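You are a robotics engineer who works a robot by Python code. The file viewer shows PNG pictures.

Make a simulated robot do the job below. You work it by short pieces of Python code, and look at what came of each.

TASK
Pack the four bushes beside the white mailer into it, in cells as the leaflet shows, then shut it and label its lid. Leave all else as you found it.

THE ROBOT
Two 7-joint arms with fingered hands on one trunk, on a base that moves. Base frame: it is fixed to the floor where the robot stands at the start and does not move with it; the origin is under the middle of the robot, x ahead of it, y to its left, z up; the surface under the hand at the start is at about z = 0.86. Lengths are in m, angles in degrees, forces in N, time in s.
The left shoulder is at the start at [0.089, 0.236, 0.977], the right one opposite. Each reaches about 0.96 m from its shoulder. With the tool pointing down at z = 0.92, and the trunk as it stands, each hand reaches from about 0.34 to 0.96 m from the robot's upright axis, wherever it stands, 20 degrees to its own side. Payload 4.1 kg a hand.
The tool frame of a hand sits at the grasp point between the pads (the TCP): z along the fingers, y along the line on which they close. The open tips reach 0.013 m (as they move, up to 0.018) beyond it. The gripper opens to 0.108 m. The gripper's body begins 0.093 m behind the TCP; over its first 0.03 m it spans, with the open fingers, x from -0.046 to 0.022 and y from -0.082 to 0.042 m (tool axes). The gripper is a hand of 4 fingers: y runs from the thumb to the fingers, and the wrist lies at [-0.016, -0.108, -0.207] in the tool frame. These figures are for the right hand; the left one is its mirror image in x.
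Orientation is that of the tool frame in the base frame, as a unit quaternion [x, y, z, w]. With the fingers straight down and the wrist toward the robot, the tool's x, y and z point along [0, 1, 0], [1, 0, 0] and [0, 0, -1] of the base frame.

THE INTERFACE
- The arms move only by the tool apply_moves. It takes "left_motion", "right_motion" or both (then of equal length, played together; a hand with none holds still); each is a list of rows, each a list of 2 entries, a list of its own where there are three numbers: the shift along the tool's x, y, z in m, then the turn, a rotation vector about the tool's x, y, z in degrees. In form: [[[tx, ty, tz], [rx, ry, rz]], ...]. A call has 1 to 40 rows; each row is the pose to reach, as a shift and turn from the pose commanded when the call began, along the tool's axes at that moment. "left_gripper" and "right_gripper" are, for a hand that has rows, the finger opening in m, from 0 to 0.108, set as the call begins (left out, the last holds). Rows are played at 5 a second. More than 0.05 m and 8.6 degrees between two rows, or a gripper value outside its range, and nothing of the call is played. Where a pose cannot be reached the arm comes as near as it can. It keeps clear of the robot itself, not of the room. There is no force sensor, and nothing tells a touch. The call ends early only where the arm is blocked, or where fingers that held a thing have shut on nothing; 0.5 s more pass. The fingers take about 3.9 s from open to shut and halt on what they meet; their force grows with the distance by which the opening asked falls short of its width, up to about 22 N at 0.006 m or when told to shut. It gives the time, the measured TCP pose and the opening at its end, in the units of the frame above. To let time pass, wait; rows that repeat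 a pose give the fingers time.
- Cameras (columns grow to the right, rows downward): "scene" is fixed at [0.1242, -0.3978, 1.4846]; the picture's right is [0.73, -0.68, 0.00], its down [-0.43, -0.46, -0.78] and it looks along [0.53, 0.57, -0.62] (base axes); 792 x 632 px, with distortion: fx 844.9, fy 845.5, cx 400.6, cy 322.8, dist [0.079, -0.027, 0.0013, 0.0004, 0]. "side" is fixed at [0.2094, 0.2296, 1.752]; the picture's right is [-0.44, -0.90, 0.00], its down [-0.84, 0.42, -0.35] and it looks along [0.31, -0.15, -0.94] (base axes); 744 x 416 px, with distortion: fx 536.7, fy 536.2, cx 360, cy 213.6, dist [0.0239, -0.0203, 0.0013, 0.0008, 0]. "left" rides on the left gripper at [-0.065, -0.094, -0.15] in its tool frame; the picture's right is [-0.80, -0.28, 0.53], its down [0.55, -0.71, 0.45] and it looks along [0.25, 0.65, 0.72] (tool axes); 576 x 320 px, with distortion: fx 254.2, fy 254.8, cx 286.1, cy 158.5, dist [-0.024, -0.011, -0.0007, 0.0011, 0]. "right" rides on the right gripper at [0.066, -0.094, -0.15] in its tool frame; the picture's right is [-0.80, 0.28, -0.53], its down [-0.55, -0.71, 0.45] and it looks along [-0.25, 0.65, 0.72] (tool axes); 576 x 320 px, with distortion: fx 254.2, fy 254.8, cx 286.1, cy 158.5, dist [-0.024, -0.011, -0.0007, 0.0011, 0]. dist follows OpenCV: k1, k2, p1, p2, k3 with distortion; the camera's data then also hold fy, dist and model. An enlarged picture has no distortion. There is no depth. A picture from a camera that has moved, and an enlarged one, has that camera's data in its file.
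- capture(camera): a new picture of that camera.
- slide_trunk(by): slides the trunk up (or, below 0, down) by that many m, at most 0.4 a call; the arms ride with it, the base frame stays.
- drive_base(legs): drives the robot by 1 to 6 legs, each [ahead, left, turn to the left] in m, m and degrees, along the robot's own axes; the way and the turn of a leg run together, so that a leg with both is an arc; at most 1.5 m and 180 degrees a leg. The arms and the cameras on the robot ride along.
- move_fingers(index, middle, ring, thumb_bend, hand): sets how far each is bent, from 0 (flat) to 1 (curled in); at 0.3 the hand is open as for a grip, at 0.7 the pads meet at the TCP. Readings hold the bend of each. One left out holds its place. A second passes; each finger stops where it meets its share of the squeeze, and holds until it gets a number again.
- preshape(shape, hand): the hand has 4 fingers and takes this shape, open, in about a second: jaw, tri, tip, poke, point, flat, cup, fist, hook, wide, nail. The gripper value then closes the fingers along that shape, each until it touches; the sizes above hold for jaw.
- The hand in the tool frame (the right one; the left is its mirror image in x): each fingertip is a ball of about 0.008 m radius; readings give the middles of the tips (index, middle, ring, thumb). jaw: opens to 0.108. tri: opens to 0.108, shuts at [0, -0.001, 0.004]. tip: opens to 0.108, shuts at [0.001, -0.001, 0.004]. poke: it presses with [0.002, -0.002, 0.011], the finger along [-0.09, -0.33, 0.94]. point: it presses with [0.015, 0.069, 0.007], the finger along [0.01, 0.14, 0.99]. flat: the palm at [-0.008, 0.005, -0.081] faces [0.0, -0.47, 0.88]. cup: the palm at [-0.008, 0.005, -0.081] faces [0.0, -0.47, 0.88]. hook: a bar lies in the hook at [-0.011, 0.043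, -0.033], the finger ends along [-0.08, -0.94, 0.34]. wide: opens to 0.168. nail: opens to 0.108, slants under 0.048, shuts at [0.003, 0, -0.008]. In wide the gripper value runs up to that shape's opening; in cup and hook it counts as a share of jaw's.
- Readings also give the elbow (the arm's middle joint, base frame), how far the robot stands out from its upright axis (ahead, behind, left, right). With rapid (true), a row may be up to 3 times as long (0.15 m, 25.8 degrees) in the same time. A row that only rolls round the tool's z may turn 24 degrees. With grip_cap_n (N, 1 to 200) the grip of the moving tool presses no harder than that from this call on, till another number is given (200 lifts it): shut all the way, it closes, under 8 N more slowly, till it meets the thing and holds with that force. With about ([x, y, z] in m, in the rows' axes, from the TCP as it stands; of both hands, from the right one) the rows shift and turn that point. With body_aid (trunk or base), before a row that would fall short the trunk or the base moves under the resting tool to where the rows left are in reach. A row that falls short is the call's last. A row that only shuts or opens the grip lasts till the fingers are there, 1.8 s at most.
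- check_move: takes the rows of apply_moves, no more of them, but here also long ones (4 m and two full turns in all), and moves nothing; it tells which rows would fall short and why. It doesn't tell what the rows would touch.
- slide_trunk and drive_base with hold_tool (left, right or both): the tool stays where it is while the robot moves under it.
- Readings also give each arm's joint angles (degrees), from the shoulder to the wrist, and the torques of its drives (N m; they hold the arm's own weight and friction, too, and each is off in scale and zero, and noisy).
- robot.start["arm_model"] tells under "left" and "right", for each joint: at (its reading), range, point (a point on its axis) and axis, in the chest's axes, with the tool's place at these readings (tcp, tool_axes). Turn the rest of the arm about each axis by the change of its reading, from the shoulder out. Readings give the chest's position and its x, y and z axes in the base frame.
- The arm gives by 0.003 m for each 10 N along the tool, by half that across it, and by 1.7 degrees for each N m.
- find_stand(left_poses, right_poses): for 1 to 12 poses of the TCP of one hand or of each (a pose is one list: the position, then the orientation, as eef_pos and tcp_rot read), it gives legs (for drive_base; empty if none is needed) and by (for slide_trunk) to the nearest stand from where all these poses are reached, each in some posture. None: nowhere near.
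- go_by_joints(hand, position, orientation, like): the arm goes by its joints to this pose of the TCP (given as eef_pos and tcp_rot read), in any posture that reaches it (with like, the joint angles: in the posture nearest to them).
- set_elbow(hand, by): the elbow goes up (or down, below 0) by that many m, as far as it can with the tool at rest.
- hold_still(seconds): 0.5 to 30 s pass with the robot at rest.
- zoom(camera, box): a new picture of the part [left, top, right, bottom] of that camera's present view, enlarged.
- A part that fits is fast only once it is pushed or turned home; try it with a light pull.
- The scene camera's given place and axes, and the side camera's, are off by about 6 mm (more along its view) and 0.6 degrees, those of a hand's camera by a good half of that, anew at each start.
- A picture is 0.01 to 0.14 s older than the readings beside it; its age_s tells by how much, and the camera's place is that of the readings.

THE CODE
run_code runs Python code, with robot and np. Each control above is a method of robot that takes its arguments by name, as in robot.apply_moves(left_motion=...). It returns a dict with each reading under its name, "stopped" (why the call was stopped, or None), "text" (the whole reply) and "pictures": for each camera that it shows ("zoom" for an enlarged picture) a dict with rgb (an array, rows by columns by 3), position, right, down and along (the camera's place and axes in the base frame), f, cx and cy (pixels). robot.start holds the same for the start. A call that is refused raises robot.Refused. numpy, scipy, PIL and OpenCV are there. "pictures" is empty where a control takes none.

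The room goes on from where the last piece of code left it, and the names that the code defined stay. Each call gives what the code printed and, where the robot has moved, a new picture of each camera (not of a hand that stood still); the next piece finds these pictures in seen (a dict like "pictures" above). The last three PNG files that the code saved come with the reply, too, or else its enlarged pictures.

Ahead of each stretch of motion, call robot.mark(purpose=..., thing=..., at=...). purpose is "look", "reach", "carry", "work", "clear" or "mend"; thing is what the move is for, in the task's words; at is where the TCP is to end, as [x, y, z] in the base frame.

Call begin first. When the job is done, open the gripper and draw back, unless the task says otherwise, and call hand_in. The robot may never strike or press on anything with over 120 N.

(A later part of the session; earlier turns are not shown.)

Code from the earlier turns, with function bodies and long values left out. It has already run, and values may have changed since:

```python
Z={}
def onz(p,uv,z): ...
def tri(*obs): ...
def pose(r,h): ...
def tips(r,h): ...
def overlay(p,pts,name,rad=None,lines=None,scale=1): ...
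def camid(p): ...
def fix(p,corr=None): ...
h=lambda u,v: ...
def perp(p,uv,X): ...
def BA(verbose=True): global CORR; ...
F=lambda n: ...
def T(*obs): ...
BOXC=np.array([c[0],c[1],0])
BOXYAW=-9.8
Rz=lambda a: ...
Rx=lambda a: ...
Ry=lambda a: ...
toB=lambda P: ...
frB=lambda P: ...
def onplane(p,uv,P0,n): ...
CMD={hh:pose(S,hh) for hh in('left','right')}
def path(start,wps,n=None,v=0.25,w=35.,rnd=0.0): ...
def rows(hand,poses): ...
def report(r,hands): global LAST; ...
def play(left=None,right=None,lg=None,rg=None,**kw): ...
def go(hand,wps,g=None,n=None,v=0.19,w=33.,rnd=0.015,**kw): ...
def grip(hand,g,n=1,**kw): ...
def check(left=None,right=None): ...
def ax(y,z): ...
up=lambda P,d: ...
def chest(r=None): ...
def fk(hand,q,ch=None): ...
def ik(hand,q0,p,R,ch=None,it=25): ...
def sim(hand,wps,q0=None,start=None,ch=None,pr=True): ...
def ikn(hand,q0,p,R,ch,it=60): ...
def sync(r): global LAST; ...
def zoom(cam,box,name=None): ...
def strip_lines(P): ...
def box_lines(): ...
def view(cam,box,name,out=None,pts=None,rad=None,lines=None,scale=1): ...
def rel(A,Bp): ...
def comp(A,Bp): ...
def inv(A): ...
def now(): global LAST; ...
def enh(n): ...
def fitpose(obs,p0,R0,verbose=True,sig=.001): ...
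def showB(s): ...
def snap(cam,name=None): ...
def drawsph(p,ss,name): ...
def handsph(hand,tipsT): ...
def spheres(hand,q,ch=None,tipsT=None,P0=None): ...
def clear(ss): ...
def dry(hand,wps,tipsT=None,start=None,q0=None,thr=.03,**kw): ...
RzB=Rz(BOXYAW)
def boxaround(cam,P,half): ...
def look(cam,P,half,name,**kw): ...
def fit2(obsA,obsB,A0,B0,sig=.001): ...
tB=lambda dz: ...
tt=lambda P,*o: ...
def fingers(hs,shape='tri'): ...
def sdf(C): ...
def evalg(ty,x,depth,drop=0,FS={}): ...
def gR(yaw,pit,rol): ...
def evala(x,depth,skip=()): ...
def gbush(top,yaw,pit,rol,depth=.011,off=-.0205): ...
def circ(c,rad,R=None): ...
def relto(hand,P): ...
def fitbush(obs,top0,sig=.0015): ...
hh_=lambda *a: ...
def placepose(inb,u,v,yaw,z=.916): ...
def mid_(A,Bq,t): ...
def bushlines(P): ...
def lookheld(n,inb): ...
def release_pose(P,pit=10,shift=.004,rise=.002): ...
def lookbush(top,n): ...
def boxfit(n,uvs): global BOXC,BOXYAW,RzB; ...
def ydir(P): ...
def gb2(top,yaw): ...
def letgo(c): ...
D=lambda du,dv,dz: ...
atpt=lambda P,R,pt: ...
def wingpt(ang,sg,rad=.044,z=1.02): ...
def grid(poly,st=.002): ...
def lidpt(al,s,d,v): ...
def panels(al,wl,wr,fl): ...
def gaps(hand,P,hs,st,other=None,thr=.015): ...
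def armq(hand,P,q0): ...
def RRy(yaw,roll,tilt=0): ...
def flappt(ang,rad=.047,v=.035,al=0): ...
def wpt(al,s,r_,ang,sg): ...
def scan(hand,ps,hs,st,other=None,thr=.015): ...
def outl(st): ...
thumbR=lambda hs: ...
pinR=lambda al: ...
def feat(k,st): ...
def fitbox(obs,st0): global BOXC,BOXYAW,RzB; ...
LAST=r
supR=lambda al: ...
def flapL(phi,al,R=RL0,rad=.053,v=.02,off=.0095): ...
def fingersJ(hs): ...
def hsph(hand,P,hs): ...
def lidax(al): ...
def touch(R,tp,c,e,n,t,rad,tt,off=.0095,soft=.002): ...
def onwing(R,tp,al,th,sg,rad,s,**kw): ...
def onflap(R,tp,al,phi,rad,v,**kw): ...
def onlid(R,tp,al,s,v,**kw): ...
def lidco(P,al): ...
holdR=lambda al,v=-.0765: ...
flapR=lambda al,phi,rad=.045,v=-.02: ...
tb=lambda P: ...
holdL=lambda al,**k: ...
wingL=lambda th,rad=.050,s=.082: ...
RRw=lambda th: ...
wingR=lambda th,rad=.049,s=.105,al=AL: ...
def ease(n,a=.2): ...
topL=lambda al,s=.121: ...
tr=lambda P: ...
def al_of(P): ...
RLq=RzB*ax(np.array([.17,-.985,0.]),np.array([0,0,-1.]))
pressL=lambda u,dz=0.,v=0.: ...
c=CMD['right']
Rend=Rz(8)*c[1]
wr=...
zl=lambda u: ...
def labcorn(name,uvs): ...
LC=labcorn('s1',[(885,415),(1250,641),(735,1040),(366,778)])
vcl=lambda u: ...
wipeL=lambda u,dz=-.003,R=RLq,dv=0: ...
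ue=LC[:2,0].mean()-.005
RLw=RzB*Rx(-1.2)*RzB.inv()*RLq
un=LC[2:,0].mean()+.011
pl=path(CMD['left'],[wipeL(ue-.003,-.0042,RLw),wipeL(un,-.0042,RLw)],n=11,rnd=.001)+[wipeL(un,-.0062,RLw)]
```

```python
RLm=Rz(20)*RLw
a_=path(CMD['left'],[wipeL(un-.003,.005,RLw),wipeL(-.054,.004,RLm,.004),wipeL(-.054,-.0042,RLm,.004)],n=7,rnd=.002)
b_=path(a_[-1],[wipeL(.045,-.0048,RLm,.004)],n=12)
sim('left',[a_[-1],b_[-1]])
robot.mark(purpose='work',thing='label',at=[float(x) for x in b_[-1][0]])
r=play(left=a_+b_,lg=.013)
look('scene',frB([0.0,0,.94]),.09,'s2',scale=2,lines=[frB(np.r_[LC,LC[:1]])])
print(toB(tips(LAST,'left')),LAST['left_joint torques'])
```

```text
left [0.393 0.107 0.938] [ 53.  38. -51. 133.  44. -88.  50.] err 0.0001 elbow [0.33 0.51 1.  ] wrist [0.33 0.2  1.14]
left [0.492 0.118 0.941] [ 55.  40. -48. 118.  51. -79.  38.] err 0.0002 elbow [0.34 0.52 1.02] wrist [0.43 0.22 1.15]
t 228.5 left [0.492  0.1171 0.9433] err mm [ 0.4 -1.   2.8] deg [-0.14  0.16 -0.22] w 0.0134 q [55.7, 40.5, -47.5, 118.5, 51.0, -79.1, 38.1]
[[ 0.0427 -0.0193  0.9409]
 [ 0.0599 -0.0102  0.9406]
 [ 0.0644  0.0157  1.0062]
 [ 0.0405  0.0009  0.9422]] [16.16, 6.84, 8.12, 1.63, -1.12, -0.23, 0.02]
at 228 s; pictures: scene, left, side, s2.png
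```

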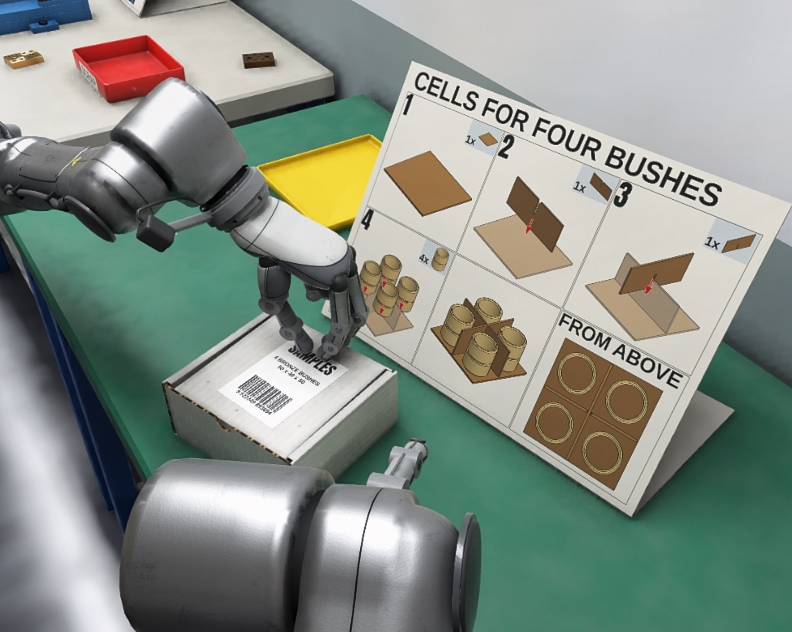

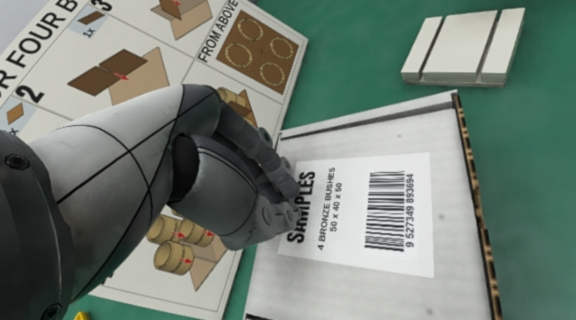

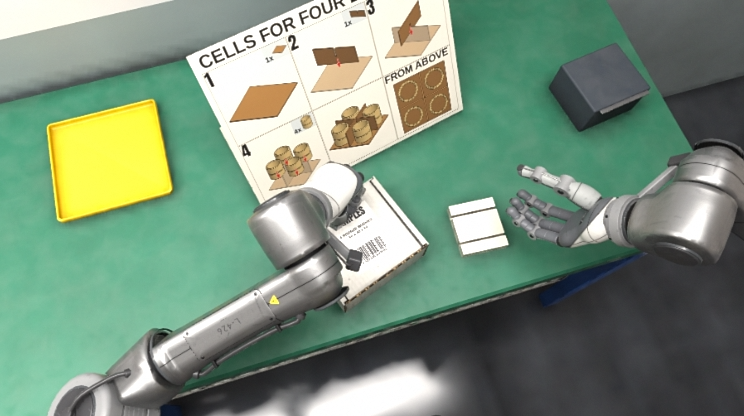

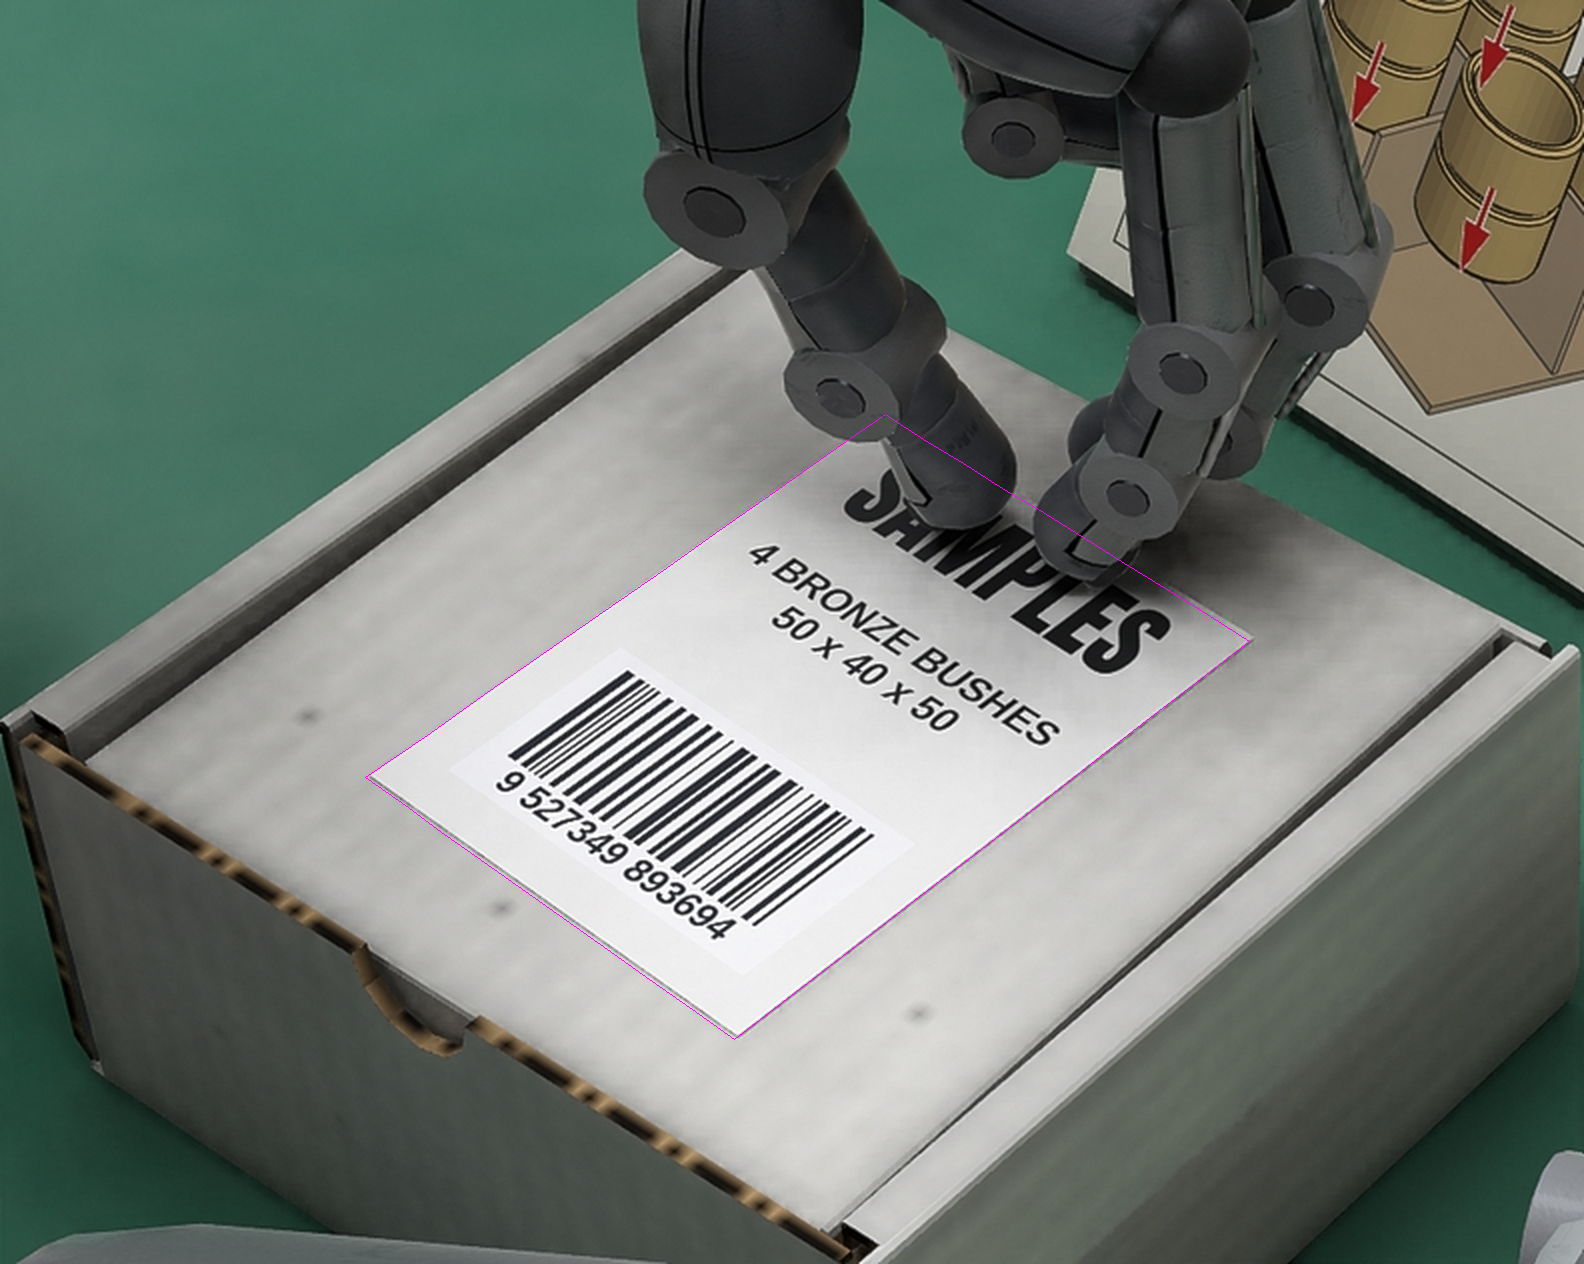

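```python
c=CMD['left'];Pe=np.array([.43,.29,1.04])
wl=[(c[0]+[-.003,.004,.04],c[1]),(Pe,RLm)]
dry('left',wl)
robot.mark(purpose='clear',thing='white mailer',at=[float(x) for x in Pe])
r=go('left',wl,g=.08,v=.15,rnd=.012)
look('scene',frB([0.0,0,.92]),.115,'s1',scale=2)
look('side',frB([0,0,.92]),.13,'t1',scale=2)
look('left',frB([0,0,.92]),.11,'a1',scale=2)
p0=dict(robot.start['pictures']['scene']);p0['cam']='scene';Z['start']=p0
Q=np.array([onz(F('start'),uv,.932) for uv in[(301,311),(386,402),(238,465),(166,360)]])
d=(Q[0]+Q[1]-Q[2]-Q[3]);print('start',Q.mean(0),np.degrees(np.arctan2(d[1],d[0])),'now',BOXC,BOXYAW)
```

```text
left q [ 47.  67. -25. 138.  76. -81.  35.] ikerr 0.0001 elbow [0.27 0.68 1.09] {'wallB': (0.0046, 'sph', 24, 'row', 0)}
t 231.1 left [0.4296 0.2916 1.0409] err mm [-0.4  1.6  0.9] deg [-0.28 -0.13  0.29] w 0.0835 q [46.7, 67.5, -24.5, 138.8, 75.2, -80.5, 35.7]
start [0.4373 0.1154 0.932 ] -11.021928764754627 now [0.4464 0.1152 0.    ] 9.470543593038837
at 231 s; pictures: scene, left, side, s1.png, t1.png, a1.png
```

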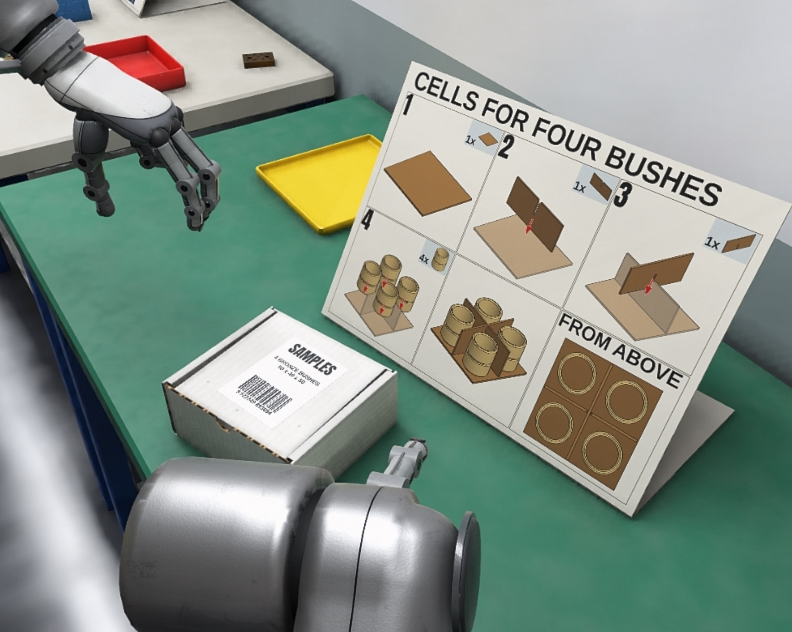

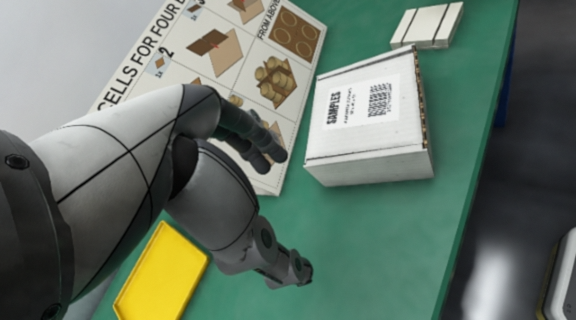

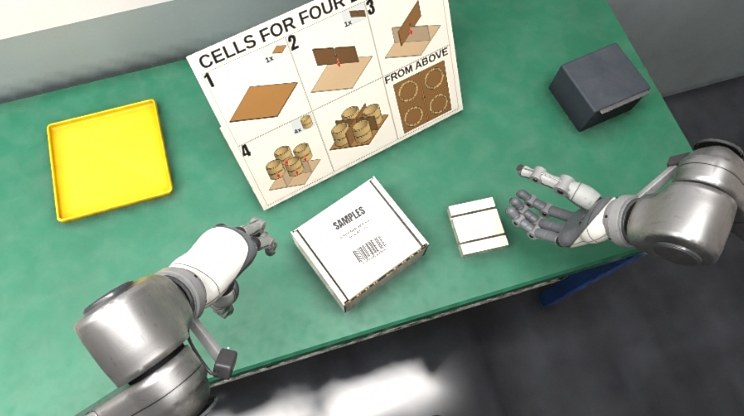

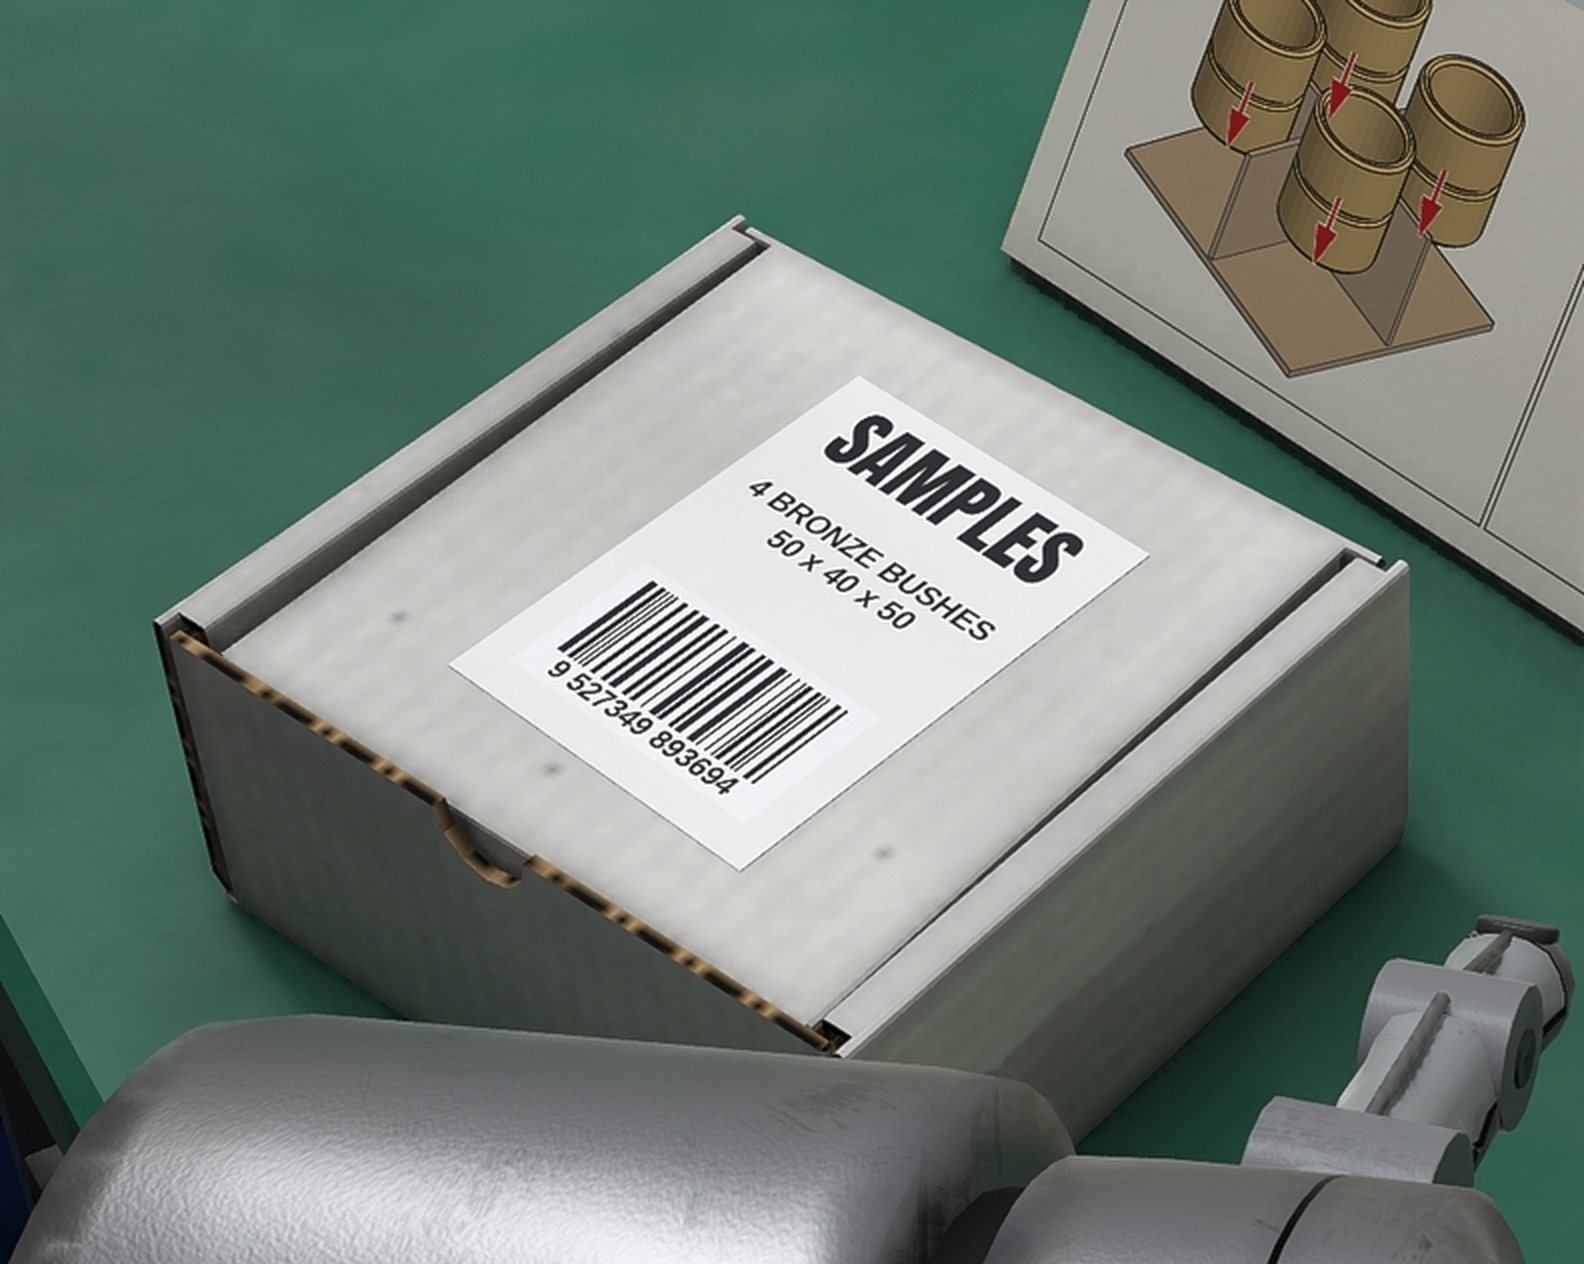

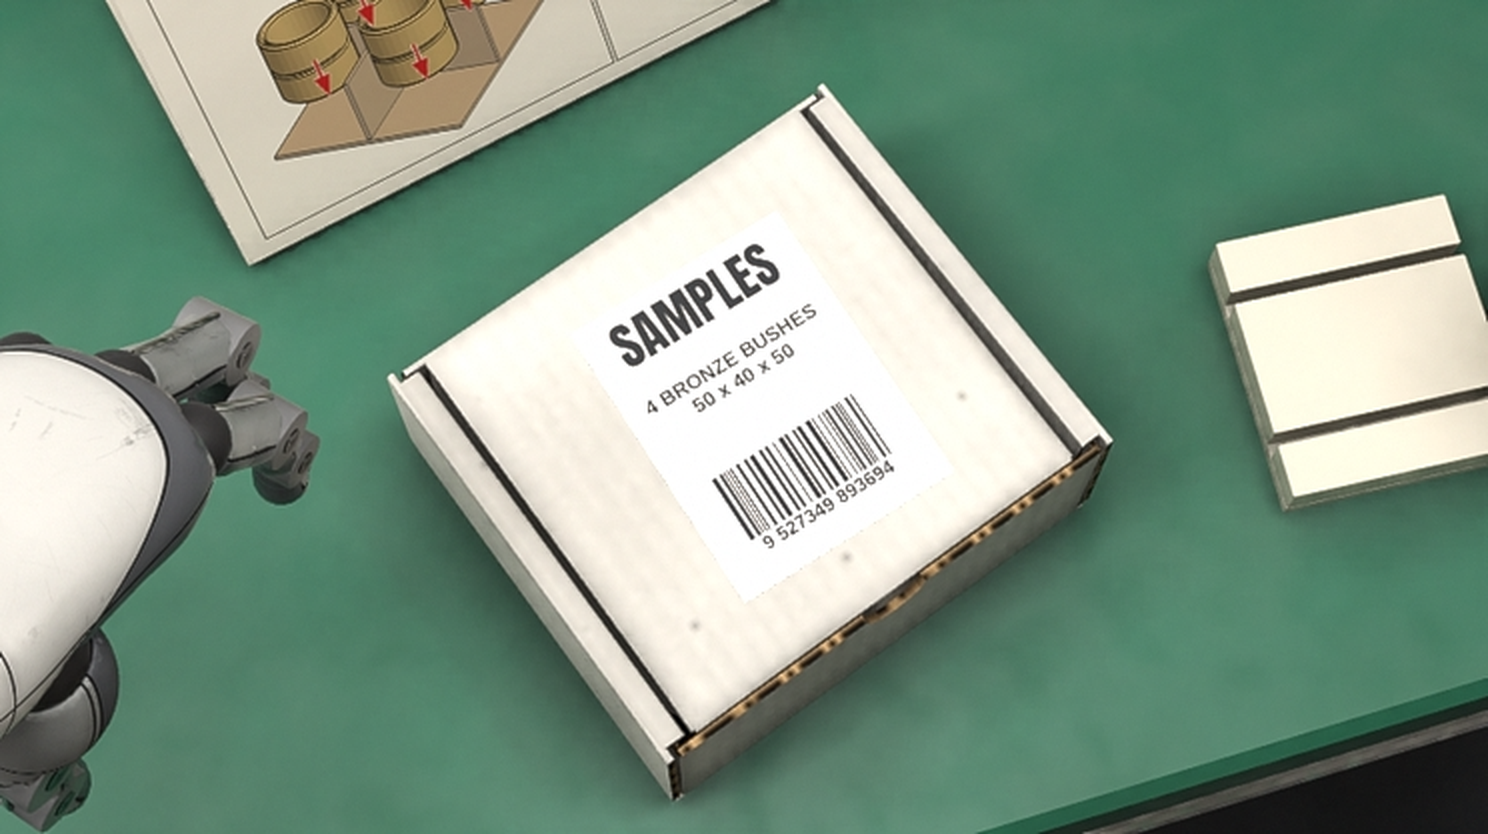

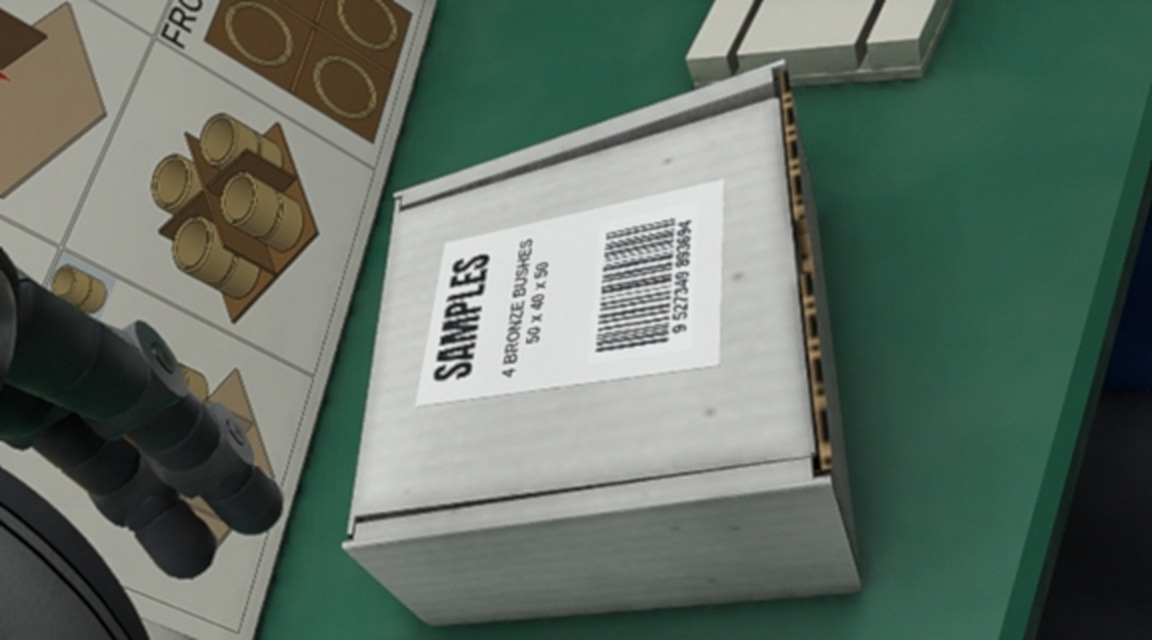

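Request:
hand_in()

```text
Handed in.
```

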